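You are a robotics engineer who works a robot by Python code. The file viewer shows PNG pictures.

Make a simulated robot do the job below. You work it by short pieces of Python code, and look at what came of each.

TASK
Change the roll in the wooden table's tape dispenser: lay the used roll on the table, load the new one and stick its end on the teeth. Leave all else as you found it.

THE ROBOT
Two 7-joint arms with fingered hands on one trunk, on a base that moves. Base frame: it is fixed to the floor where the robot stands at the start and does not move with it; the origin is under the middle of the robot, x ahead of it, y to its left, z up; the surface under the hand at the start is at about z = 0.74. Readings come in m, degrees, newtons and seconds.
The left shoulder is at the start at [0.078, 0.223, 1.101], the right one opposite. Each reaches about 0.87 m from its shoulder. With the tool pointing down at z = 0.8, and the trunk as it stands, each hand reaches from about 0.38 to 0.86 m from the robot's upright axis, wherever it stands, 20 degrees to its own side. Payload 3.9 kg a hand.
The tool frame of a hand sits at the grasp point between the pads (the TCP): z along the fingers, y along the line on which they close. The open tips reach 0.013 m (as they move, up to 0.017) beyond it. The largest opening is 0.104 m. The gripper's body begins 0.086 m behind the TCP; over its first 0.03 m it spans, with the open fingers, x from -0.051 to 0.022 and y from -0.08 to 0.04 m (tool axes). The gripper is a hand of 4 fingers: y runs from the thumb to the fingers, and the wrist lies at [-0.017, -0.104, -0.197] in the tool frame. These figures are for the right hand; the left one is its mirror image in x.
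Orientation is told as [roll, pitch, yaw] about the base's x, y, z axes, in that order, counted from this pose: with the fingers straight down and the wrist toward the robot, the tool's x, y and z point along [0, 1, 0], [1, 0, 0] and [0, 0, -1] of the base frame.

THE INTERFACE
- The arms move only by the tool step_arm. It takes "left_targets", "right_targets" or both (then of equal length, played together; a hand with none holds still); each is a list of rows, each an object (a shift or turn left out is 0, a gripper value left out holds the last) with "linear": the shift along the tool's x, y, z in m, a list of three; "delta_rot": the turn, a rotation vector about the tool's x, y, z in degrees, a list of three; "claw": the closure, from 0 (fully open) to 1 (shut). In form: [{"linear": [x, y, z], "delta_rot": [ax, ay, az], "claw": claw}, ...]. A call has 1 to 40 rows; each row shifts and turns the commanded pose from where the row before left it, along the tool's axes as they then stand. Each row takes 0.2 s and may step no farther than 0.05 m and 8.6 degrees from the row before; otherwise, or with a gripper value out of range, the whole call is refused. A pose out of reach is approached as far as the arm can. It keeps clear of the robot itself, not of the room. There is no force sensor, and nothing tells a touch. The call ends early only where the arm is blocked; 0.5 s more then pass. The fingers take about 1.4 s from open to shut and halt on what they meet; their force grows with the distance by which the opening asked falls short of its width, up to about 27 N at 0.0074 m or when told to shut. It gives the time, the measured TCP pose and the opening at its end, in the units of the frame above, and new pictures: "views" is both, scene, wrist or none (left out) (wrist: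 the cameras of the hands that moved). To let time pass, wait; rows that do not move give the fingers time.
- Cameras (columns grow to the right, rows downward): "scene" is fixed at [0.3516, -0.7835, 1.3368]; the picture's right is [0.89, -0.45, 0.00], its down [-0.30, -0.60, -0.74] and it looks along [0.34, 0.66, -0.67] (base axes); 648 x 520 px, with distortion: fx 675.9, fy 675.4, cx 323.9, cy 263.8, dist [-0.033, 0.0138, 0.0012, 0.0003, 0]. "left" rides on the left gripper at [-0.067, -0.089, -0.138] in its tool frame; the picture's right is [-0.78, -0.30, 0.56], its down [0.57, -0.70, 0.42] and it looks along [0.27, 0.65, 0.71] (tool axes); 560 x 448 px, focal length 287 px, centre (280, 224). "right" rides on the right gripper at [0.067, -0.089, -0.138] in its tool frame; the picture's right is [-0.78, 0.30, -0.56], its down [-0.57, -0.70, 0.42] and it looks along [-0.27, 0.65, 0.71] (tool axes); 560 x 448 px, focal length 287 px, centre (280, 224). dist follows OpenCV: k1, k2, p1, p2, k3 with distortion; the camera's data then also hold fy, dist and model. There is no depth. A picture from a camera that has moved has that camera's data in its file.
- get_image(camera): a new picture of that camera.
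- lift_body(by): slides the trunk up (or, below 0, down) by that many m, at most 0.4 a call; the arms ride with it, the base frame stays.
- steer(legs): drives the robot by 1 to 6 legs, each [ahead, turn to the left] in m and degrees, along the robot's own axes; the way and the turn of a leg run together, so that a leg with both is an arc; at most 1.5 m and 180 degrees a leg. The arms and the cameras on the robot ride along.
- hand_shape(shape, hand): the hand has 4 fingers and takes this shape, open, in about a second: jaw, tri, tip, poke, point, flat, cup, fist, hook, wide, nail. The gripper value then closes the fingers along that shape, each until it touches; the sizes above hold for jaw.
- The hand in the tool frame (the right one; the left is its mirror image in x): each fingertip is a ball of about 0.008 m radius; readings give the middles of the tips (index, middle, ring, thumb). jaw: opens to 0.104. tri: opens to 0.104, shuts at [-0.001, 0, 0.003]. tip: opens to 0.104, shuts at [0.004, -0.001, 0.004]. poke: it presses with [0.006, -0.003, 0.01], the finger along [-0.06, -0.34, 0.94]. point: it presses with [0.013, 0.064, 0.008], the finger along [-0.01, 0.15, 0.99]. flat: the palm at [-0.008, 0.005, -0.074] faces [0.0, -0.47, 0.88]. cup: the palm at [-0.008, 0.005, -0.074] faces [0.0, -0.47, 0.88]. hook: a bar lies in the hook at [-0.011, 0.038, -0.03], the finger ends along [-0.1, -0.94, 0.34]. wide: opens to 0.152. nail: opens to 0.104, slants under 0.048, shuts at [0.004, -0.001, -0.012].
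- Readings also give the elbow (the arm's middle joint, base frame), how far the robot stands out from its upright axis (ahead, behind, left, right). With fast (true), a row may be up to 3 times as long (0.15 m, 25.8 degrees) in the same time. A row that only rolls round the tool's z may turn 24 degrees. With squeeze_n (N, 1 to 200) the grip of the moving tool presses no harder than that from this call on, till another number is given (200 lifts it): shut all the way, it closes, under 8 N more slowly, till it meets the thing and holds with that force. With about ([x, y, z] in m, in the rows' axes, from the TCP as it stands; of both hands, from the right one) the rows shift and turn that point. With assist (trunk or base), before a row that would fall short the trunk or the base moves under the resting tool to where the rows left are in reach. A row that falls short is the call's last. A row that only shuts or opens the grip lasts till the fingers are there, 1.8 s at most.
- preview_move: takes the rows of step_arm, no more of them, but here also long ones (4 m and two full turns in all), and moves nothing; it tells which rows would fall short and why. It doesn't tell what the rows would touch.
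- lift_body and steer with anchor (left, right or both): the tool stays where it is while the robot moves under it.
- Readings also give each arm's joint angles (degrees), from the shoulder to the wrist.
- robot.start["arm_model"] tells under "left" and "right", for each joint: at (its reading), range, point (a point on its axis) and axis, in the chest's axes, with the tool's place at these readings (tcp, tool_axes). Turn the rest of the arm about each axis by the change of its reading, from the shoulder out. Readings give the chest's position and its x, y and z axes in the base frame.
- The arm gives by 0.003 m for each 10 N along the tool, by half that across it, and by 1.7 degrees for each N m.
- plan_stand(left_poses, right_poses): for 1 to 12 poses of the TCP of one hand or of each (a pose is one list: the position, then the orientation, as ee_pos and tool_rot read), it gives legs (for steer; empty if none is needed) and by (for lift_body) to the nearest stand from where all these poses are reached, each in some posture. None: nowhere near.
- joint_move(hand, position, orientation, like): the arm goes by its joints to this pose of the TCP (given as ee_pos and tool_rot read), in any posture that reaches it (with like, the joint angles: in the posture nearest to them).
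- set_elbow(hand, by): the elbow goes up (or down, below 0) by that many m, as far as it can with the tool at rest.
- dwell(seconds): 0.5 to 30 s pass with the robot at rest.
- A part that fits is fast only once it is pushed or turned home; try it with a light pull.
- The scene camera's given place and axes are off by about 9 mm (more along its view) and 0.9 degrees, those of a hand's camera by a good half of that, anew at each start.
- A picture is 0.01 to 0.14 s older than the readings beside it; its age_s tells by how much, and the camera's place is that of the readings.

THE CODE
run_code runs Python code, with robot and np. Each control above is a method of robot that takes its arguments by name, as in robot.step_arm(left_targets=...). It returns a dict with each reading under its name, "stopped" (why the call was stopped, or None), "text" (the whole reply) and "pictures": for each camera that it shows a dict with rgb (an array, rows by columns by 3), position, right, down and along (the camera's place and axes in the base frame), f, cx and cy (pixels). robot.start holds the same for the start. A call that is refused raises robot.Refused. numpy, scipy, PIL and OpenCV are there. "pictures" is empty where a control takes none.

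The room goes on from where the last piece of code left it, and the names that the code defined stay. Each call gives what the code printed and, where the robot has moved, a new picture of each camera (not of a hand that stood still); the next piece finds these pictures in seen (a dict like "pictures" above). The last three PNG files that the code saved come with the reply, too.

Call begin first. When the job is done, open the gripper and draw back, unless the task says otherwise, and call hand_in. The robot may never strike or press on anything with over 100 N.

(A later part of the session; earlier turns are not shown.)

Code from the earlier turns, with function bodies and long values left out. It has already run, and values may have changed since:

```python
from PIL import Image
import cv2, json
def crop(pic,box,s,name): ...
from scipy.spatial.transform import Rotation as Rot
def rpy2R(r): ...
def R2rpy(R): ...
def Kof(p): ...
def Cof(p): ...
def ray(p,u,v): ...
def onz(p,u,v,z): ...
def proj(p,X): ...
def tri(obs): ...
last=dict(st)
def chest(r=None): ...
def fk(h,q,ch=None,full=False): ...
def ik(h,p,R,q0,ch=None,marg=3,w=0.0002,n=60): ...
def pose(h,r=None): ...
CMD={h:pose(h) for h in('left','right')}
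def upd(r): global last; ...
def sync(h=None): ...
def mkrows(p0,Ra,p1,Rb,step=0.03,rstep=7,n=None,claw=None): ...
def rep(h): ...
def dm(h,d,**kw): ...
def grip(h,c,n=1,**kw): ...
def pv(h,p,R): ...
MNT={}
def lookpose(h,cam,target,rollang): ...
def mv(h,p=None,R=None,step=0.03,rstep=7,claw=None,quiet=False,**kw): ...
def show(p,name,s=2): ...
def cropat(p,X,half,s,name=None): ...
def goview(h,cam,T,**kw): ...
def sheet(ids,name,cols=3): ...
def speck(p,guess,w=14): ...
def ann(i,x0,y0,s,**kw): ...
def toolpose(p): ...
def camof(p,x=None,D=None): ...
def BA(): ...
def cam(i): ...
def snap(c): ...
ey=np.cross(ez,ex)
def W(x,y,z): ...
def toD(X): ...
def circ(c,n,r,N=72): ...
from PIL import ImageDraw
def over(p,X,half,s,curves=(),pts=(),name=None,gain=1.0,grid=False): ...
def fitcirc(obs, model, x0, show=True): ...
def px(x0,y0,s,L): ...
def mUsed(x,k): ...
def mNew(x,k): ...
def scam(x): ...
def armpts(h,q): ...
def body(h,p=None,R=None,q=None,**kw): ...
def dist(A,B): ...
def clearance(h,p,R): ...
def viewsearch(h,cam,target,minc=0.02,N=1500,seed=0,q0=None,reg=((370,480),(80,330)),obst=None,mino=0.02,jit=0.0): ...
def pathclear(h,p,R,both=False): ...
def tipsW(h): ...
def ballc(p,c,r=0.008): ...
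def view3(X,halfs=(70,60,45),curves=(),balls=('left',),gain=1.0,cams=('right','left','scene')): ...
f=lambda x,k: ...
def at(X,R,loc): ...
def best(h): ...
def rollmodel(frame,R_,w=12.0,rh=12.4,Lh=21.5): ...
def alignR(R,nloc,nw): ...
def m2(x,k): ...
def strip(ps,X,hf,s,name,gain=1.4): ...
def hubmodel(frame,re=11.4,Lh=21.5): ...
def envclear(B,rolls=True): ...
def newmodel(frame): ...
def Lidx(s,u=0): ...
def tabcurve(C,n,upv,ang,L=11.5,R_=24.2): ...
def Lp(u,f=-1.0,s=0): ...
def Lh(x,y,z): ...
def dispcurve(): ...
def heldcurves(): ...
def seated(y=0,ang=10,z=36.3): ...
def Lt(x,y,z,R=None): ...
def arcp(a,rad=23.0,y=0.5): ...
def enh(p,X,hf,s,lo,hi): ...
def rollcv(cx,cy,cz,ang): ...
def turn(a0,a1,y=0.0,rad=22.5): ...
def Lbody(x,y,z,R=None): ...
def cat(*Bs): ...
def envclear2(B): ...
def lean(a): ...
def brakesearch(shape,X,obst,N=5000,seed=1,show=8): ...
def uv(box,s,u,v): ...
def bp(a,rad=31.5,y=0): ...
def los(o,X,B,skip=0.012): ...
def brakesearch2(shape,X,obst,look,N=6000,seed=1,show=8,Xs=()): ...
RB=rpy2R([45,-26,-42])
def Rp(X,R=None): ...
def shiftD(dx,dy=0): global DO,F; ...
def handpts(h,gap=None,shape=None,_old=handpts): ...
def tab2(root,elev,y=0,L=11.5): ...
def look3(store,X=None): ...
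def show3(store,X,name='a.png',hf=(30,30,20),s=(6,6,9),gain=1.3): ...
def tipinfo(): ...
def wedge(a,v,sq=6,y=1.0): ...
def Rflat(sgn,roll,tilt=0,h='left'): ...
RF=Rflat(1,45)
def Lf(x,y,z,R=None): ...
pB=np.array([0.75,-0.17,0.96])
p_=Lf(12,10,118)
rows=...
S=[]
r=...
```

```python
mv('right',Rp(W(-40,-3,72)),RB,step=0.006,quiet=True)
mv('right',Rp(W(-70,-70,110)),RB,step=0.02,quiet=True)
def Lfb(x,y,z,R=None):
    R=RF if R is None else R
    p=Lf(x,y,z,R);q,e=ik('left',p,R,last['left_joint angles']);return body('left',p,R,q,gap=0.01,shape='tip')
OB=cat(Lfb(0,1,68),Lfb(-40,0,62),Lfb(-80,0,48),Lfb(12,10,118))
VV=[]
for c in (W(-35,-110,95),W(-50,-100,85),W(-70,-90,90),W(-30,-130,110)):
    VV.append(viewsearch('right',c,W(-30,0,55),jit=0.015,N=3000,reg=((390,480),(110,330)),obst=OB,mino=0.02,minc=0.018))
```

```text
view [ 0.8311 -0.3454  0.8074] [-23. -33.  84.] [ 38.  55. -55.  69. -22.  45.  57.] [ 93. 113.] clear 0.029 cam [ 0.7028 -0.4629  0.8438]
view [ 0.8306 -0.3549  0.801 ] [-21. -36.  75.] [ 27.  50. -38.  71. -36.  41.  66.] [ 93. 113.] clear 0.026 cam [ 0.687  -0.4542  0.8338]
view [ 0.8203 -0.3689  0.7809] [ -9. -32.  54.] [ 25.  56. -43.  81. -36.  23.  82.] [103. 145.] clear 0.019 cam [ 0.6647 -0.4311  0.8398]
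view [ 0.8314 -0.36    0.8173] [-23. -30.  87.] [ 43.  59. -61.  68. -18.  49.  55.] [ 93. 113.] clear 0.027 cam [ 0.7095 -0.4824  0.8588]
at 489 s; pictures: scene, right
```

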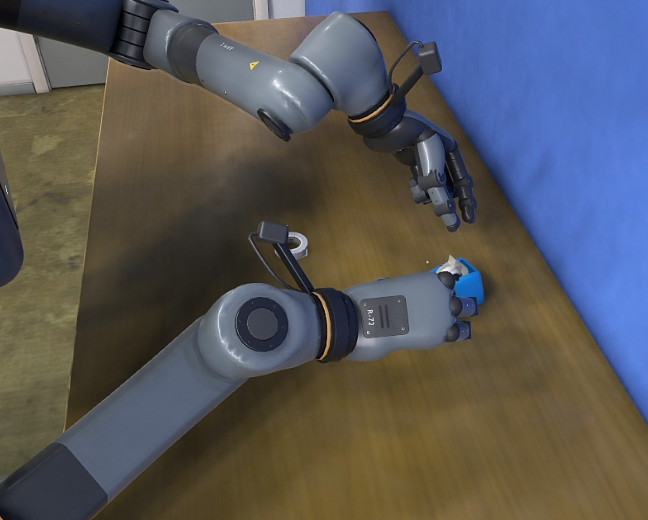

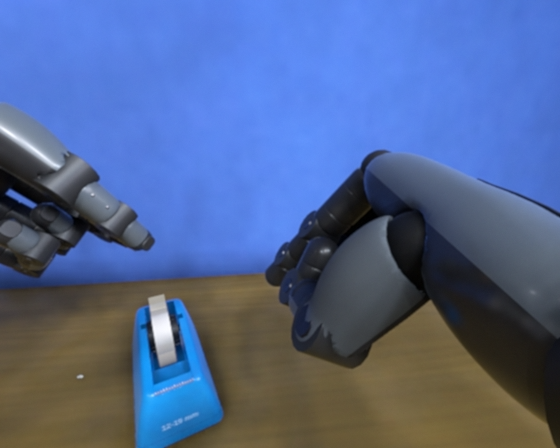

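```python
def pix(h,p,R,X):
    c=p+R@MNT[h][0];v=(R@MNT[h][1]).T@(X-c);return (np.array([280,224])+287*v[:2]/v[2]).round(0)
for p,R in VV: print([pix('right',p,R,W(*x)).tolist() for x in((0,0,70),(-62,0,42),(-85,0,45))])
v=viewsearch('right',W(-45,-115,95),W(-35,0,55),jit=0.015,N=4000,reg=((380,440),(130,300)),obst=OB,mino=0.02,minc=0.018)
p,R=v;print([pix('right',p,R,W(*x)).tolist() for x in((0,0,70),(-62,0,42),(-85,0,45))])
wp=[(np.array([0.72,-0.47,0.88]),RB),(np.array([0.76,-0.44,0.88]),R),(p+[0,-0.02,0.04],R),(p,R)]
pp0,RR0=CMD['right'];rows=[]
for p_,R_ in wp: rows+=mkrows(pp0,RR0,p_,R_,0.04,8);pp0,RR0=p_,R_
print(len(rows),robot.preview_move(right_targets=rows[:40])['text'][:400])
```

```text
[[181.0, 152.0], [-35.0, 47.0], [-138.0, -54.0]]
[[186.0, 148.0], [-58.0, 46.0], [-200.0, -75.0]]
[[199.0, 152.0], [-64.0, 124.0], [-268.0, 38.0]]
[[170.0, 149.0], [-9.0, 58.0], [-82.0, -18.0]]
none 0
Traceback (most recent call last):
  File "code147", line 5, in <module>
    p,R=v;print([pix('right',p,R,W(*x)).tolist() for x in((0,0,70),(-62,0,42),(-85,0,45))])
    ^^^
TypeError: cannot unpack non-iterable NoneType object
at 489 s; pictures: none, as the robot has not moved
```

```python
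def viewall(h,pts,obst,N=40000,seed=0,box=((-130,0),(-220,-60),(70,150)),pref=None,top=6):
    rng=np.random.default_rng(seed);hp=handpts(h);out=[];mid=np.mean(pts,0)
    for i in range(N):
        c=W(*[rng.uniform(*b) for b in box]);d=(mid-c)/np.linalg.norm(mid-c)
        u,v=rng.uniform(90,200),rng.uniform(90,360)
        dc=MNT[h][1]@np.array([(u-280)/287,(v-224)/287,1]);dc/=np.linalg.norm(dc)
        ax=np.cross(dc,d);R=Rot.from_rotvec(d*rng.uniform(0,2*np.pi)).as_matrix()@Rot.from_rotvec(ax/np.linalg.norm(ax)*np.arccos(dc@d)).as_matrix()
        p=c-R@MNT[h][0]
        if p[2]<0.762 or R[2,2]>-0.3: continue
        uv=np.array([pix(h,p,R,X) for X in pts])
        if uv[:,0].min()<20 or uv[:,0].max()>245 or uv[:,1].min()<20 or uv[:,1].max()>428: continue
        B=(p+hp[0]@R.T,hp[1])
        if envclear(B)<0.018 or dist(B,obst)<0.02: continue
        sc=np.linalg.norm(uv[0]-uv[1])*(1-0.8*abs(d[2]))
        out.append((sc,p,R,uv,c))
    out.sort(key=lambda t:-t[0]);res=[];q0=np.array(last[h+'_joint angles'])
    for sc,p,R,uv,c in out[:60]:
        q,e=ik(h,p,R,[20,50,-40,85,-20,20,80],marg=6)
        if e>1e-3: continue
        A=armpts(h,q)
        if envclear(A)<0.018 or dist(A,obst)<0.02: continue
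        res.append((p,R));print(round(sc),p.round(3),R2rpy(R).round(0),q.round(0),toD(c),uv.tolist())
        if len(res)>=top: break
    return res
VA=viewall('right',[W(5,0,70),W(-62,0,42),W(-80,0,45)],OB)
```

```text
143 [ 0.796 -0.403  0.84 ] [-46. -45.  94.] [ 14.  50. -26.  77. -22.  51.  38.] [ -95.7 -164.8   70.6] [[177.0, 179.0], [56.0, 80.0], [33.0, 30.0]]
139 [ 0.797 -0.391  0.806] [-27. -40.  71.] [ 13.  54. -31.  85. -27.  32.  55.] [-109.2 -126.2   80.6] [[217.0, 168.0], [69.0, 96.0], [27.0, 44.0]]
137 [ 0.792 -0.401  0.815] [-37. -39.  75.] [  6.  50. -24.  89. -30.  29.  47.] [-119.9 -126.9   72.2] [[215.0, 163.0], [88.0, 76.0], [57.0, 22.0]]
135 [ 0.772 -0.391  0.86 ] [-56. -46.  93.] [  2.  44. -16.  91. -27.  42.  33.] [-124.9 -131.6   72.1] [[165.0, 219.0], [46.0, 127.0], [26.0, 78.0]]
135 [ 0.794 -0.373  0.845] [-50. -42. 113.] [ 27.  49. -36.  64. -21.  69.  35.] [ -60.6 -174.2   72.6] [[190.0, 208.0], [84.0, 104.0], [71.0, 61.0]]
135 [ 0.792 -0.412  0.782] [-16. -39.  59.] [ 11.  55. -31.  84. -26.  29.  61.] [-119.3 -132.4   73. ] [[222.0, 135.0], [81.0, 81.0], [36.0, 34.0]]
at 489 s; pictures: none, as the robot has not moved
```

```python
p,R=VA[0]
wp=[(np.array([0.72,-0.47,0.88]),RB),(np.array([0.75,-0.47,0.90]),R),(p,R)]
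for p_,R_ in wp:
    c=pathclear('right',p_,R_,True);print(c)
    if min(c)<0.015: break
    if not mv('right',p_,R_): break
ps=view3(W(0,1,66),halfs=(30,40),cams=('right','left'),curves=[tab2((0,60),92,1)],gain=1.2,balls=())
```

```text
(np.float64(0.0571), np.float64(0.0869))
right pos [ 0.7174 -0.4691  0.8772] rot [44.8, -25.4, -42.1] gap 0.0 err mm [-2.6  0.9 -2.8] deg [ 0.3  0.6 -0.2] q [-18.8, 35.4, -10.1, 128.8, -20.4, -38.2, 93.4] t 490.4
(np.float64(0.0983), np.float64(0.1184))
right pos [ 0.749  -0.4694  0.8962] rot [-45.8, -45.4, 93.5] gap 0.0 err mm [-1.   0.6 -3.8] deg [ 0.1  0.2 -0. ] q [2.3, 49.4, -4.0, 84.0, -35.1, 60.4, 53.1] t 493.7
(np.float64(0.0451), np.float64(0.0587))
right pos [ 0.7953 -0.4033  0.8366] rot [-45.7, -45.4, 93.5] gap 0.0 err mm [-1.1  0.  -3.7] deg [0.1 0.3 0.1] q [11.5, 40.2, -13.9, 74.4, -38.2, 56.3, 46.5] t 495.0
a.png id 467 box (151, 145, 211, 205) scale 16
b.png id 468 box (241, 267, 321, 347) scale 12
at 495 s; pictures: scene, right, a.png, b.png
```

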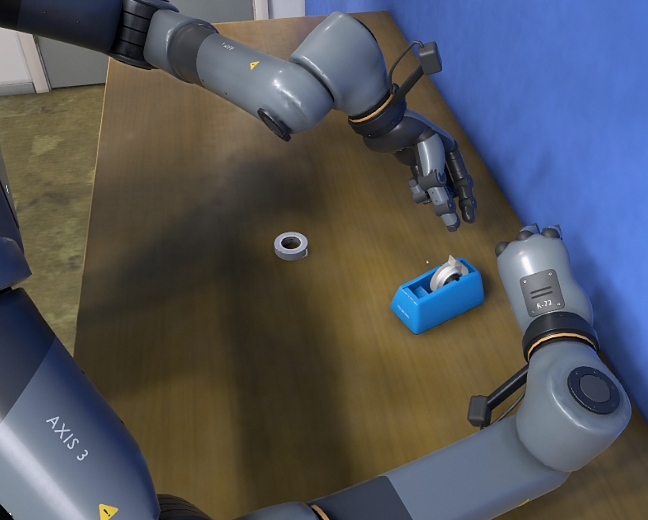

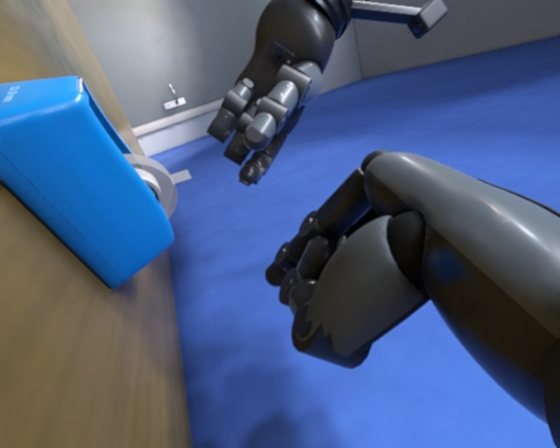

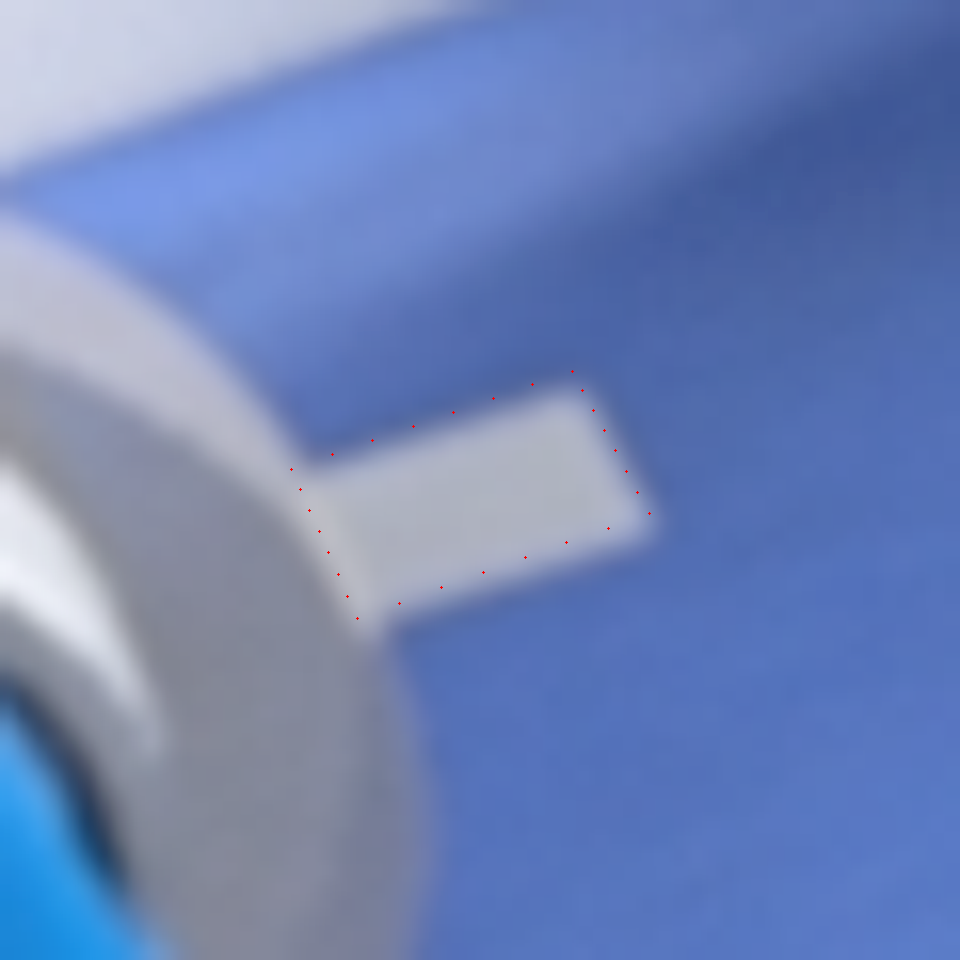

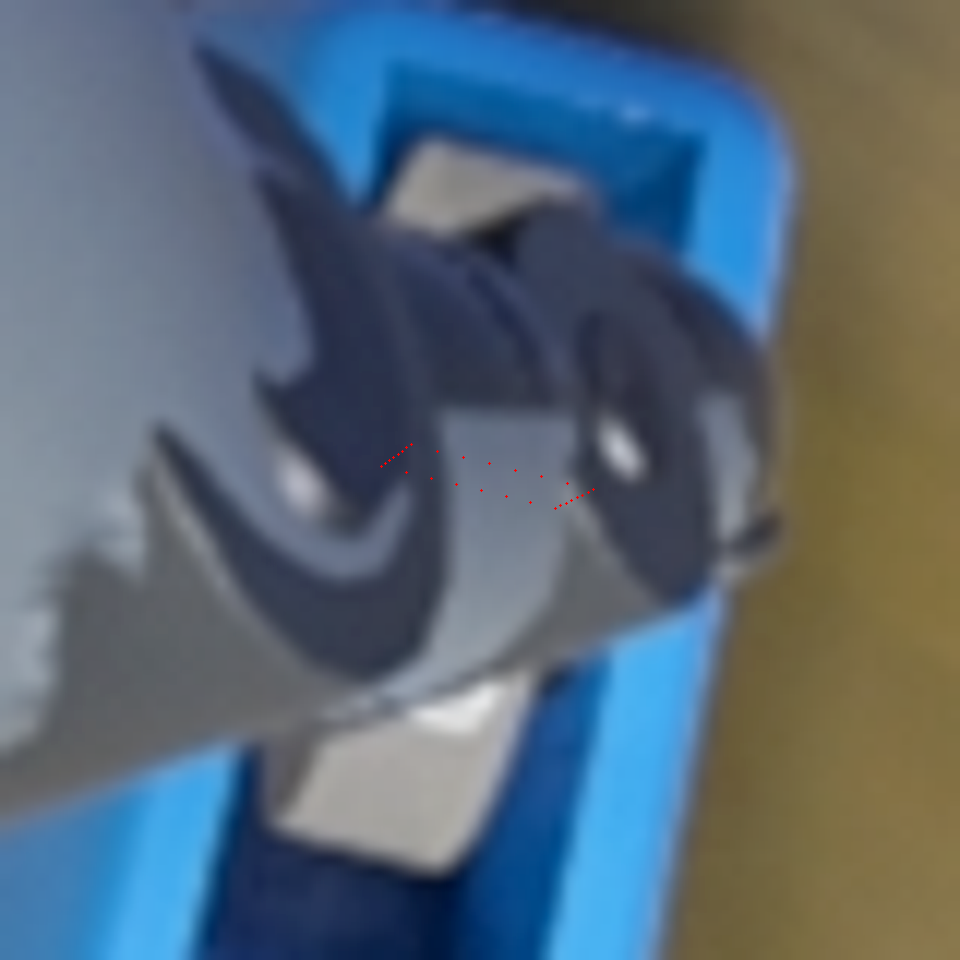

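```python
def upright(p,X,half_mm,size=480,curves=(),gain=1.3):
    # virtual camera at the same place, looking at X with the world z up
    o=np.array(p['position']);d=X-o;L=np.linalg.norm(d);d=d/L
    up=np.array([0,0,1.]) if abs(d[2])<0.93 else ey
    r=np.cross(d,up);r/=np.linalg.norm(r);dn=np.cross(d,r)
    g=np.linspace(-1,1,size)*half_mm/1e3;U,V=np.meshgrid(g,g)
    P_=X+U.reshape(-1,1)*r+V.reshape(-1,1)*dn;uv=proj(p,P_).astype(np.float32)-OFFPX
    im=cv2.remap(np.asarray(p['rgb']),uv[:,0].reshape(size,size),uv[:,1].reshape(size,size),cv2.INTER_CUBIC)
    im=Image.fromarray((255*(im/255.)**(1/gain)).astype(np.uint8));dr=ImageDraw.Draw(im);cols=['red','lime','yellow','cyan']
    for k,c in enumerate(curves):
        v=np.atleast_2d(c)-o;v=v/(v@d)[:,None]*L
        for a,b in zip(v@r,v@dn):
            a=(a/half_mm*1e3+1)/2*(size-1);b=(b/half_mm*1e3+1)/2*(size-1);dr.ellipse((a-1,b-1,a+1,b+1),fill=cols[k%4])
    return np.asarray(im)
import cv2
OFFPX=np.float32(0.5)
def showU(store,X,half=25,size=480,name='a.png',curves=(),gain=1.3,balls=False):
    rows=[]
    for r in store:
        ims=[]
        for p in r:
            cv=list(curves)
            if balls:
                t=p['L'][0]+p['tipsL']@p['L'][1].T;cv.append(np.vstack([ballc(p,t[k]) for k in(0,3)]))
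            ims.append(upright(p,X,half,size,cv,gain))
        rows.append(np.hstack(ims))
    Image.fromarray(np.vstack(rows)).save(name)
mv('left',Lf(0.5,1,100),RF,step=0.01,quiet=True)
mv('left',Lf(0.5,1,86),RF,step=0.005)
S=[]
grip('left',1.0,n=2,squeeze_n=4);tipinfo();look3(S)
grip('left',0.92,n=2);tipinfo();look3(S)
showU(S,W(0,1,76),25,curves=[tab2((0.5,60),92,1)],balls=True)
```

```text
left pos [ 0.7375 -0.3301  0.8254] rot [-39.0, 24.1, 31.2] gap 0.0141 err mm [ 0.3  0.4 -0.5] deg [ 0.2  0.3 -0.2] q [53.3, 22.7, -66.3, 101.2, 28.6, -74.3, 136.0] t 496.8
left gap 0.0001 tips [[-0.0065, 0.0026, 0.0043], [0.0108, -0.0036, -0.0488], [0.0303, -0.0072, -0.0583], [0.0009, -0.0072, 0.0026]] None
idx [ 6.   0.8 85.3] thumb [-6.3  2.3 86.3] cc 12.4 gap 0.0001
left gap 0.0062 tips [[-0.0088, 0.0111, 0.0049], [0.0106, -0.0033, -0.0458], [0.0304, -0.0065, -0.0543], [-0.0002, -0.0134, 0.0028]] None
idx [14.2  2.5 82.7] thumb [-10.8  -0.9  89.3] cc 26.1 gap 0.0062
at 499 s; pictures: scene, left, a.png
```

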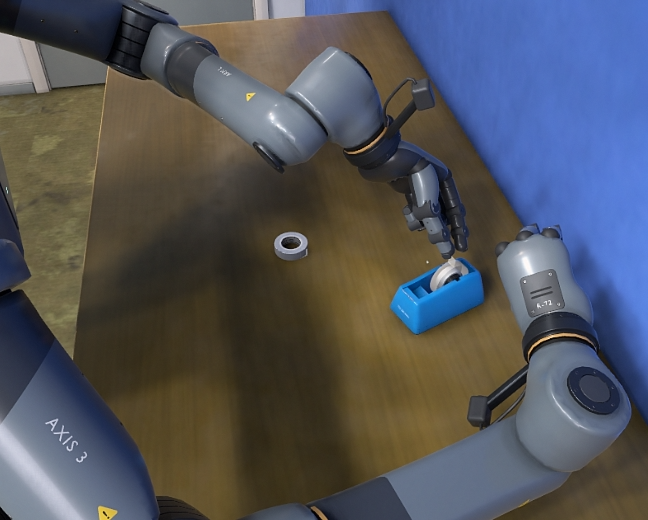

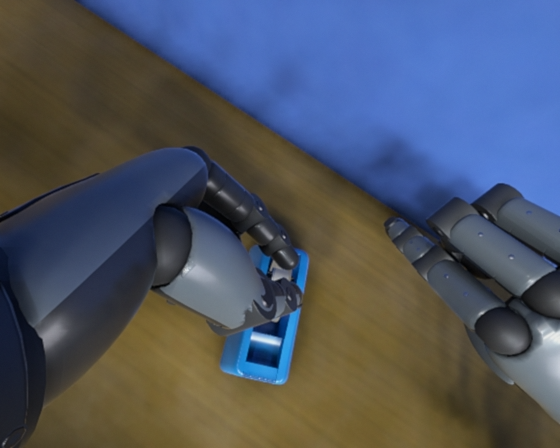

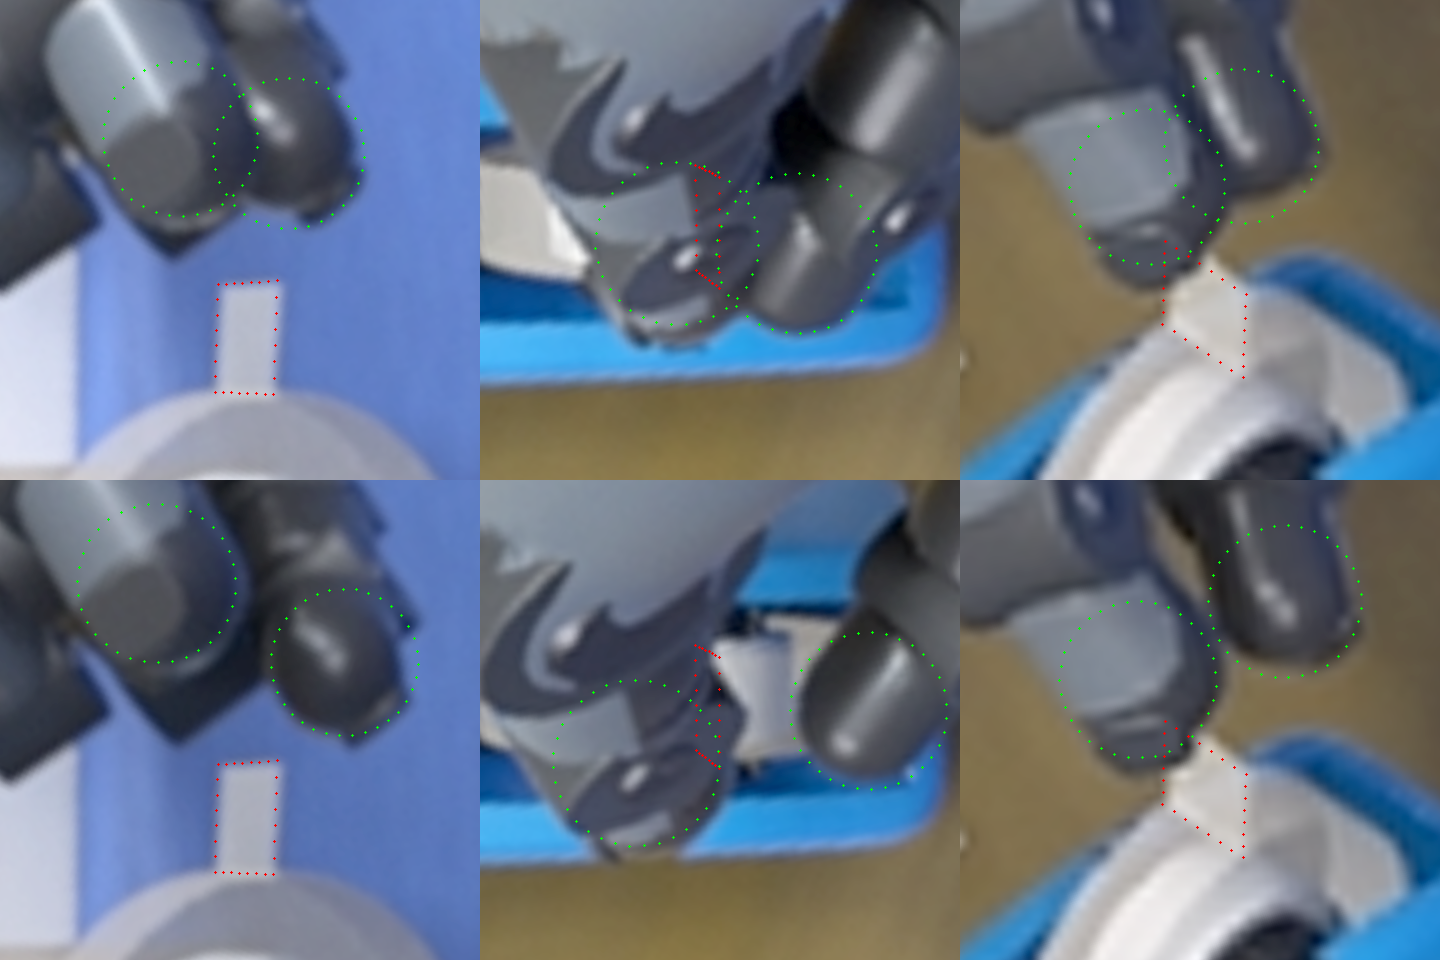

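```python
grip('left',0.93,n=1)
S=[]
mv('left',Lf(0.5,0.7,76),RF,step=0.004,quiet=True);look3(S)
mv('left',Lf(0.5,0.7,68.8),RF,step=0.002,quiet=True);tipinfo();look3(S)
showU(S,W(0,1,68),22,curves=[tab2((0.5,60),92,1)],balls=False)
```

```text
left gap 0.0062 tips [[-0.0088, 0.0111, 0.0049], [0.0106, -0.0033, -0.0458], [0.0304, -0.0065, -0.0543], [-0.0002, -0.0134, 0.0028]] None
idx [12.4  0.6 67. ] thumb [-11.3  -2.8  73.1] cc 24.7 gap 0.0077
at 502 s; pictures: scene, left, a.png
```

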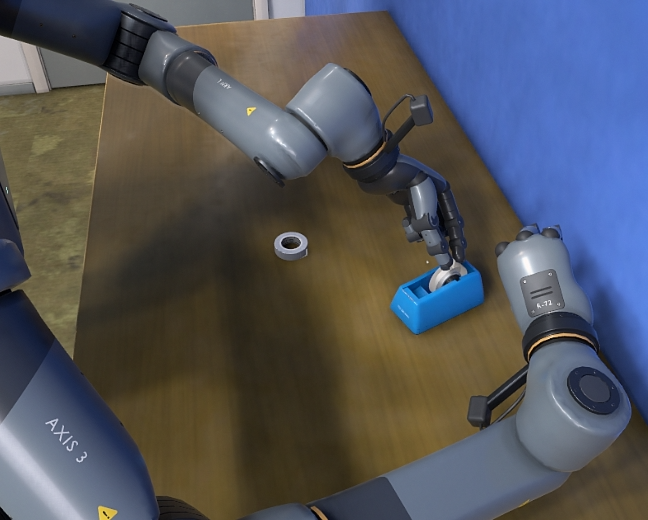

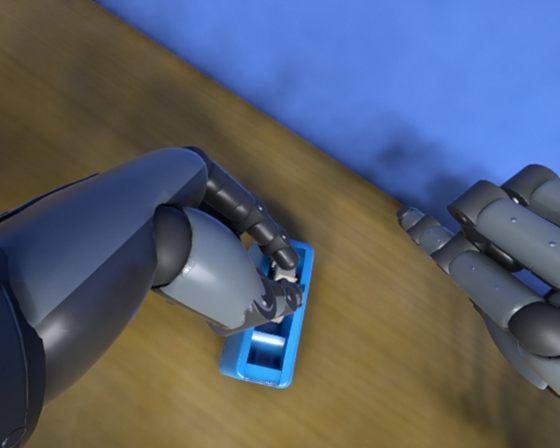

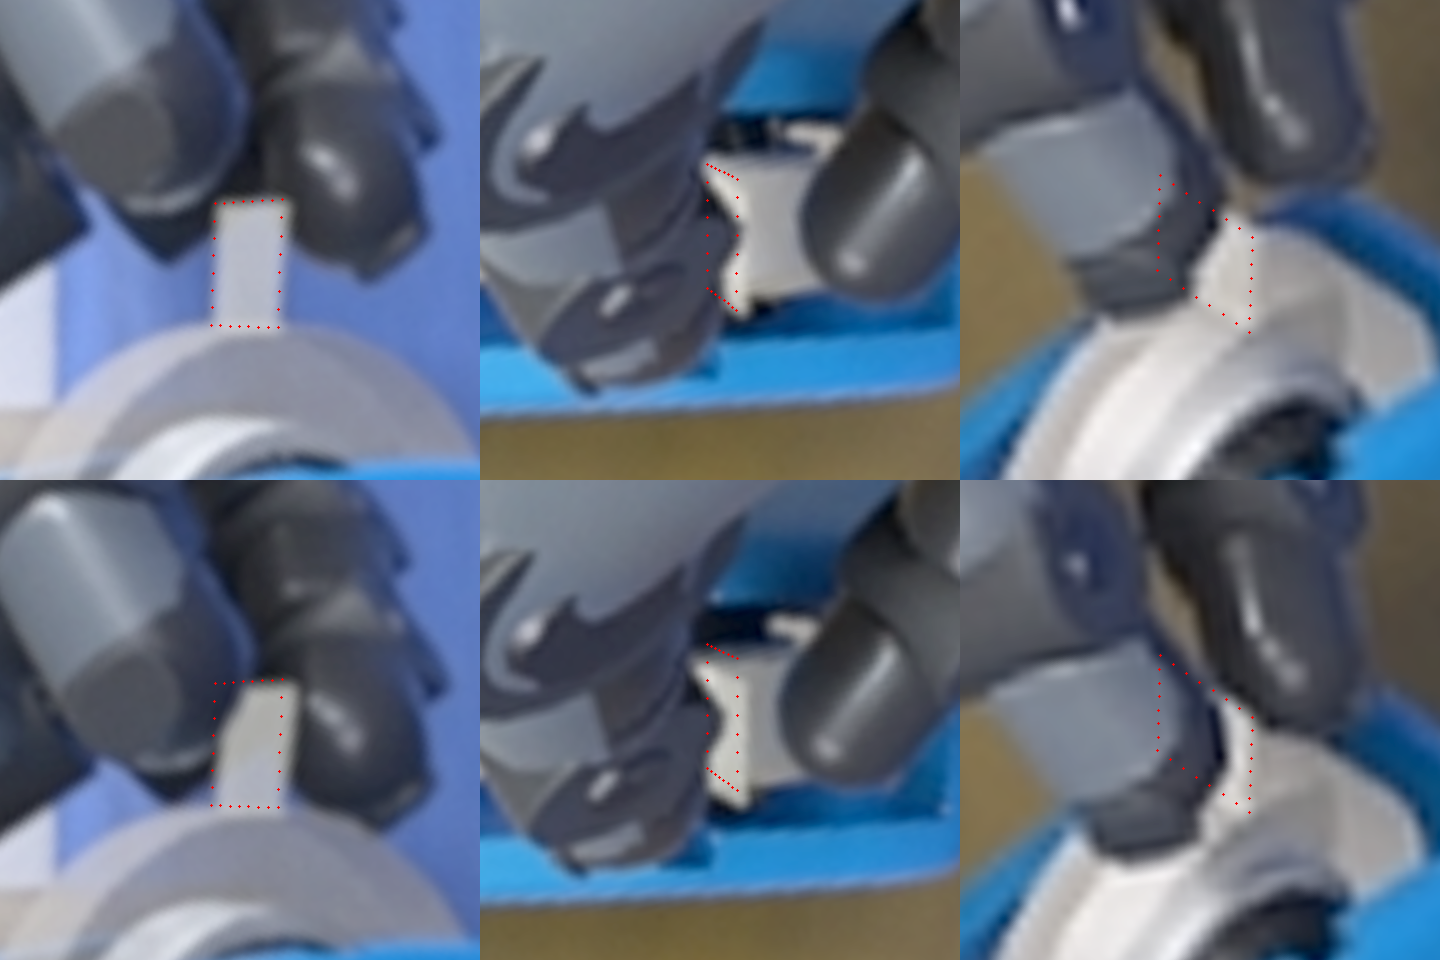

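```python
S=[]
grip('left',0.96,n=1)
mv('left',Lf(1.0,1.2,67.8),RF,step=0.002,quiet=True);tipinfo();look3(S)
grip('left',1.0,n=2,squeeze_n=5);upd(robot.dwell(seconds=0.5));tipinfo();look3(S)
showU(S,W(0,1,68),22,balls=False)
```

```text
left gap 0.0075 tips [[-0.0067, 0.0068, 0.0033], [0.0109, -0.0043, -0.0503], [0.0297, -0.0073, -0.0591], [-0.0008, -0.0082, 0.002]] None
idx [ 9.6  2.1 66.9] thumb [-6.1  0.8 70.5] cc 16.1 gap 0.006
left gap 0.0061 tips [[-0.0067, 0.004, 0.0024], [0.0118, -0.0032, -0.0531], [0.0299, -0.0063, -0.0601], [0.0005, -0.0079, 0.0017]] None
idx [ 8.8  2.6 68. ] thumb [-6.9  1.4 69.7] cc 15.9 gap 0.0063
at 505 s; pictures: scene, a.png
```

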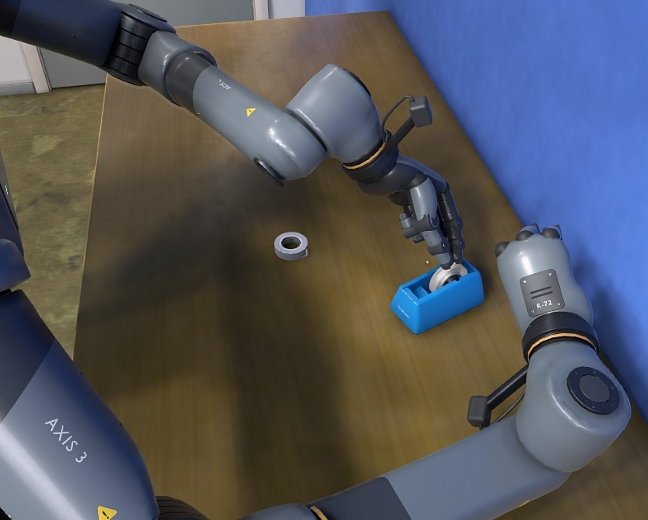

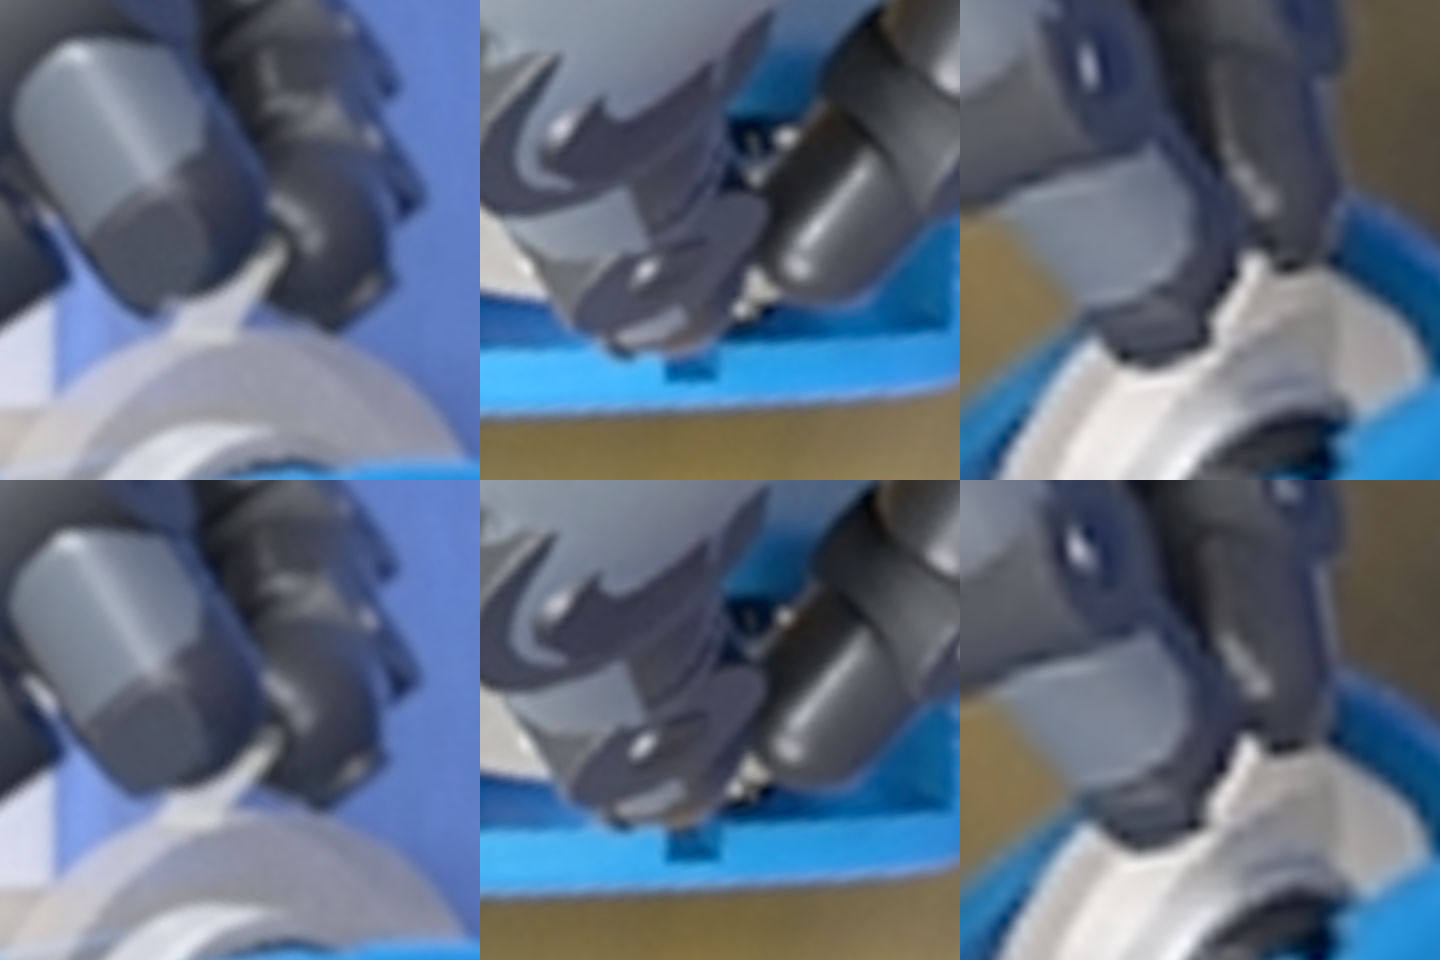

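```python
S=[]
for x,z in((-4,68.5),(-10,68),(-17,66)):
    mv('left',Lf(x,1.2,z),RF,step=0.002,quiet=True);tipinfo();look3(S)
showU(S,W(-10,1,64),25,size=420,balls=False)
```

```text
idx [ 2.9  3.7 68.2] thumb [-12.1   2.2  69.6] cc 15.2 gap 0.0059
idx [-2.9  2.5 68.2] thumb [-16.8   2.1  69.5] cc 14.0 gap 0.0039
idx [-10.3   2.4  65.6] thumb [-21.7   3.8  65.4] cc 11.5 gap 0.0001
at 508 s; pictures: scene, left, a.png
```

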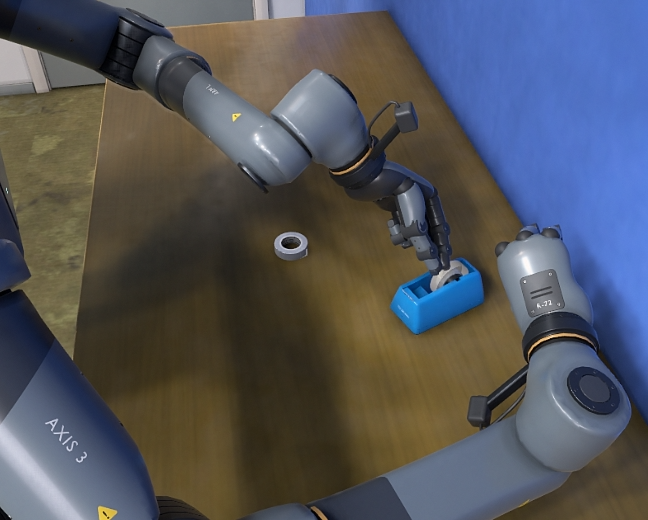

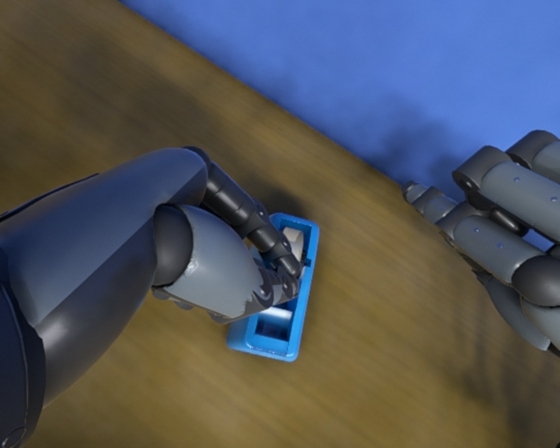

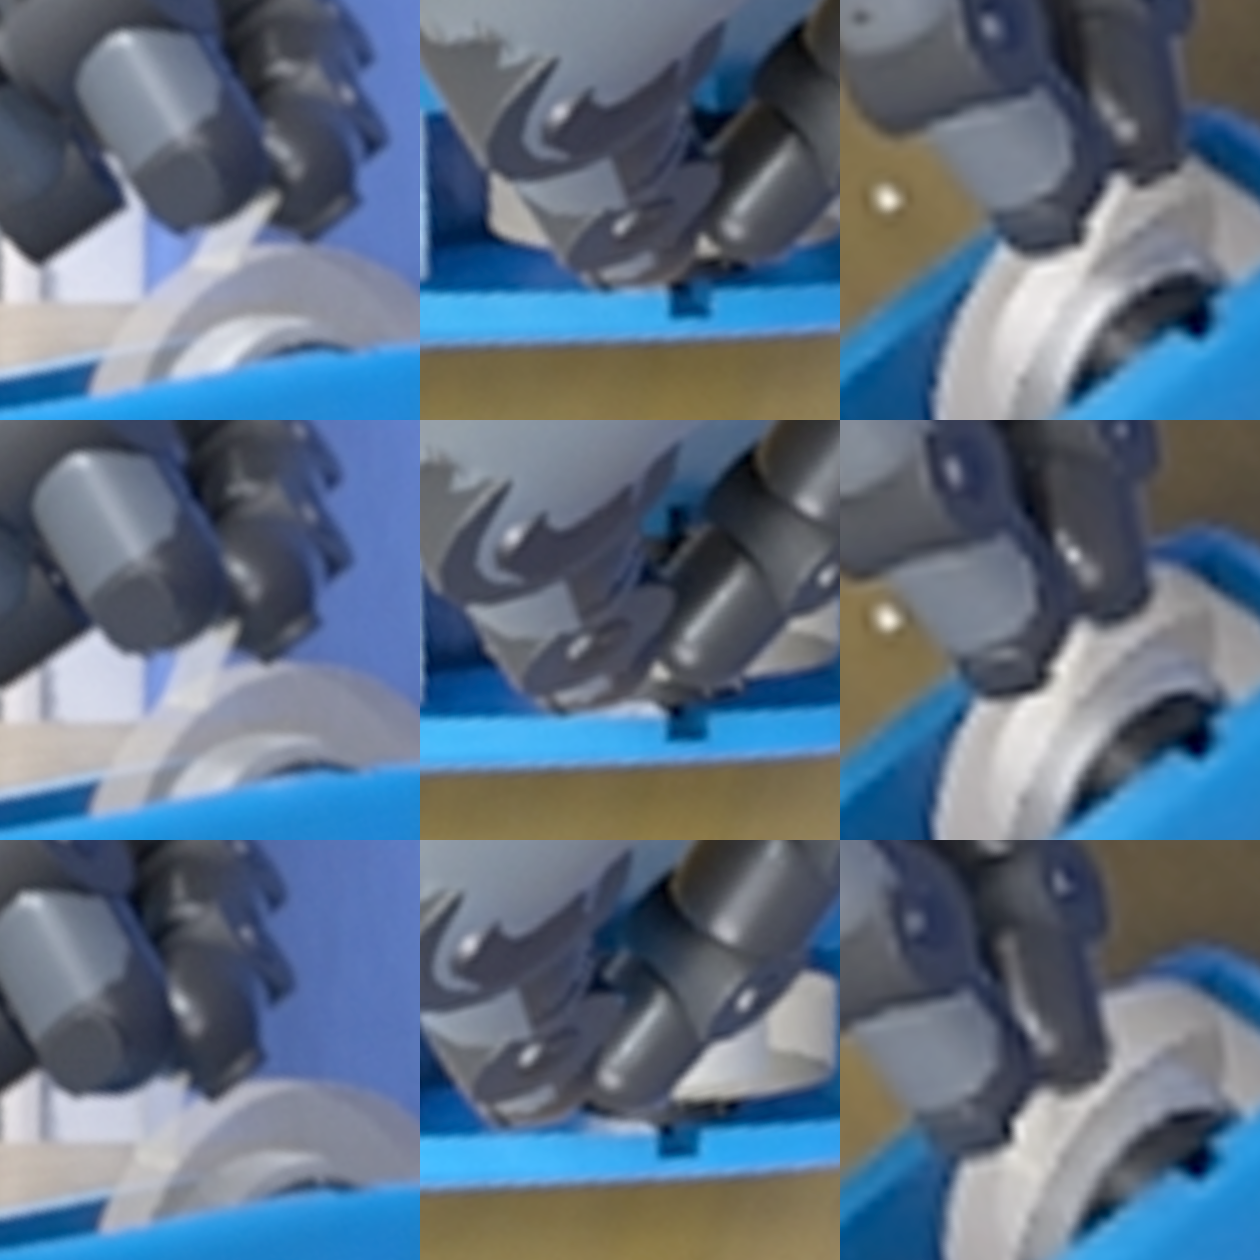

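```python
mv('left',Lf(-17,1.2,74),RF,step=0.003,quiet=True)
mv('left',Lf(-25,5,92),RF,step=0.006,quiet=True)
S=[];look3(S)
mv('left',Lf(-35,12,105),RF,step=0.01,quiet=True);look3(S)
showU(S,W(-8,1,55),28,size=480,curves=[rollcv(0.7,1,36.3,0)[1]])
```

```text
at 511 s; pictures: scene, left, a.png
```

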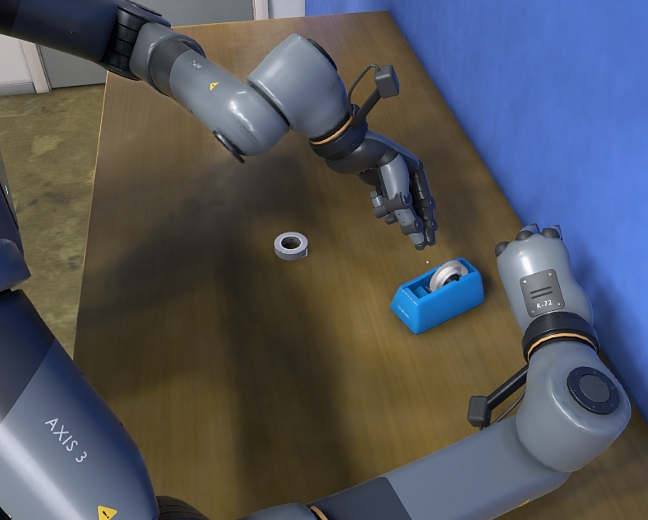

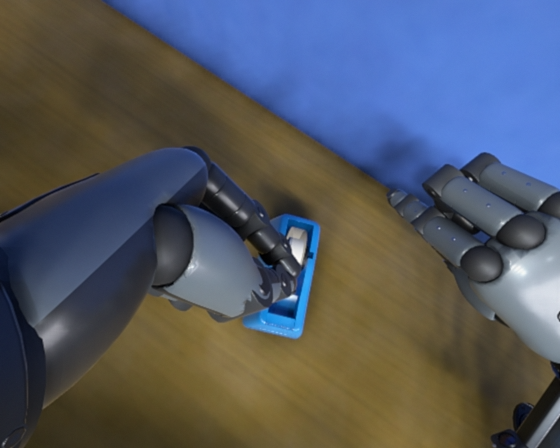

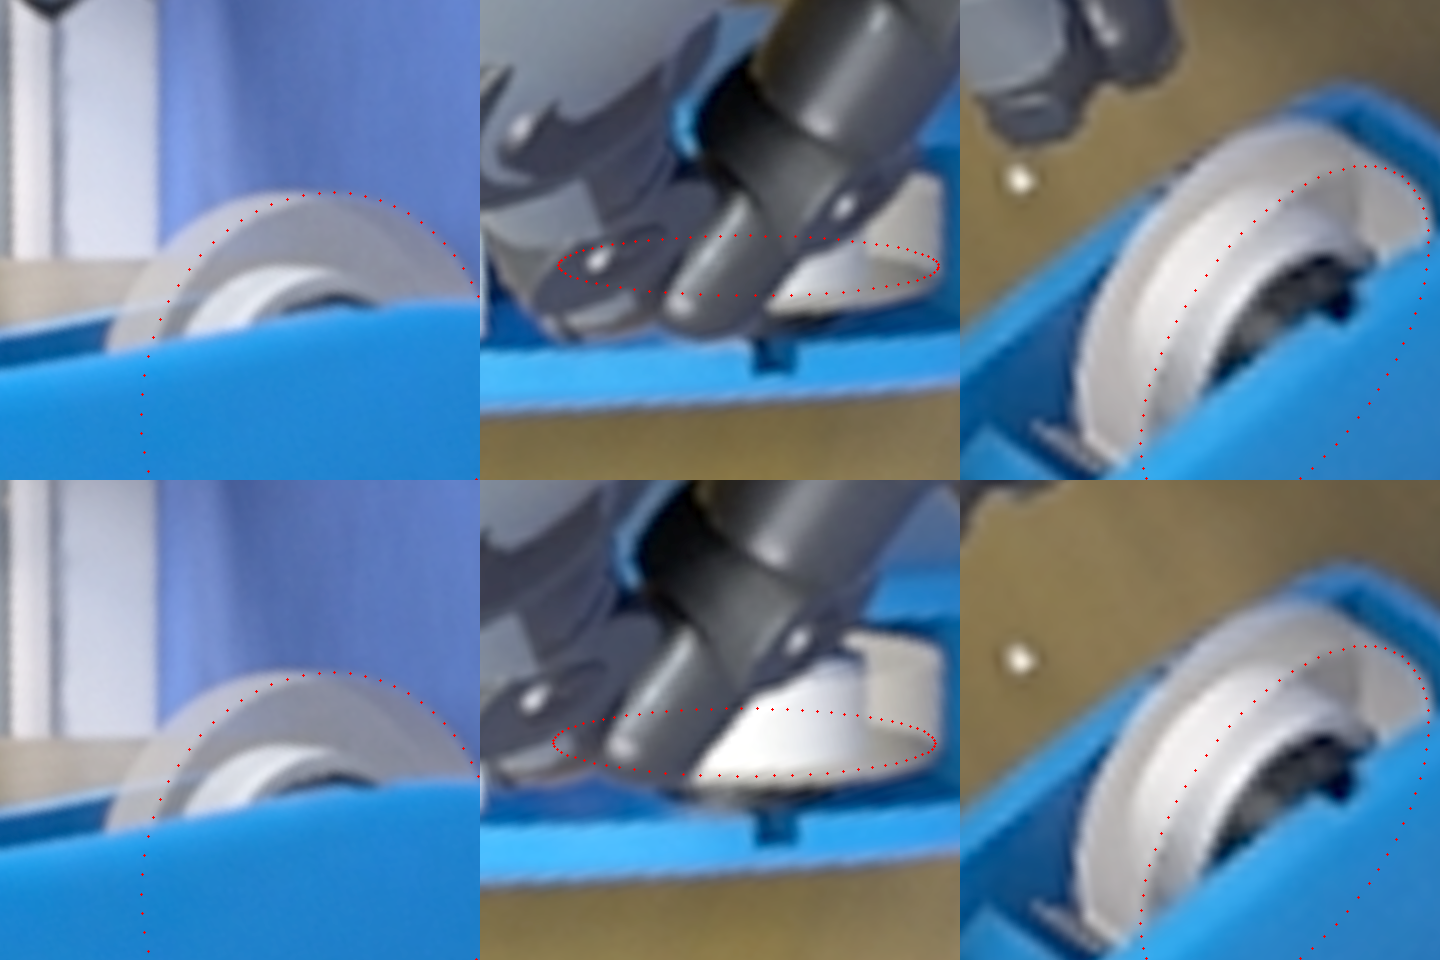

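```python
print(pathclear('left',Lf(-25,45,100),RF,True))
mv('left',Lf(-25,45,100),RF,step=0.012,quiet=True)
S=[];look3(S)
mv('left',Lf(-55,45,100),RF,step=0.012,quiet=True);look3(S)
over(S[0][1],W(-25,0,35),32,15,[],name='a.png',gain=1.6)
over(S[1][1],W(-25,0,35),32,15,[],name='b.png',gain=1.6)
over(S[1][2],W(-25,0,35),20,24,[],name='c.png',gain=1.6)
```

```text
(np.float64(0.0316), np.float64(0.0764))
a.png id 503 box (291, 273, 355, 337) scale 15
b.png id 506 box (296, 237, 360, 301) scale 15
c.png id 507 box (412, 269, 452, 309) scale 24
at 513 s; pictures: scene, left, a.png, b.png, c.png
```

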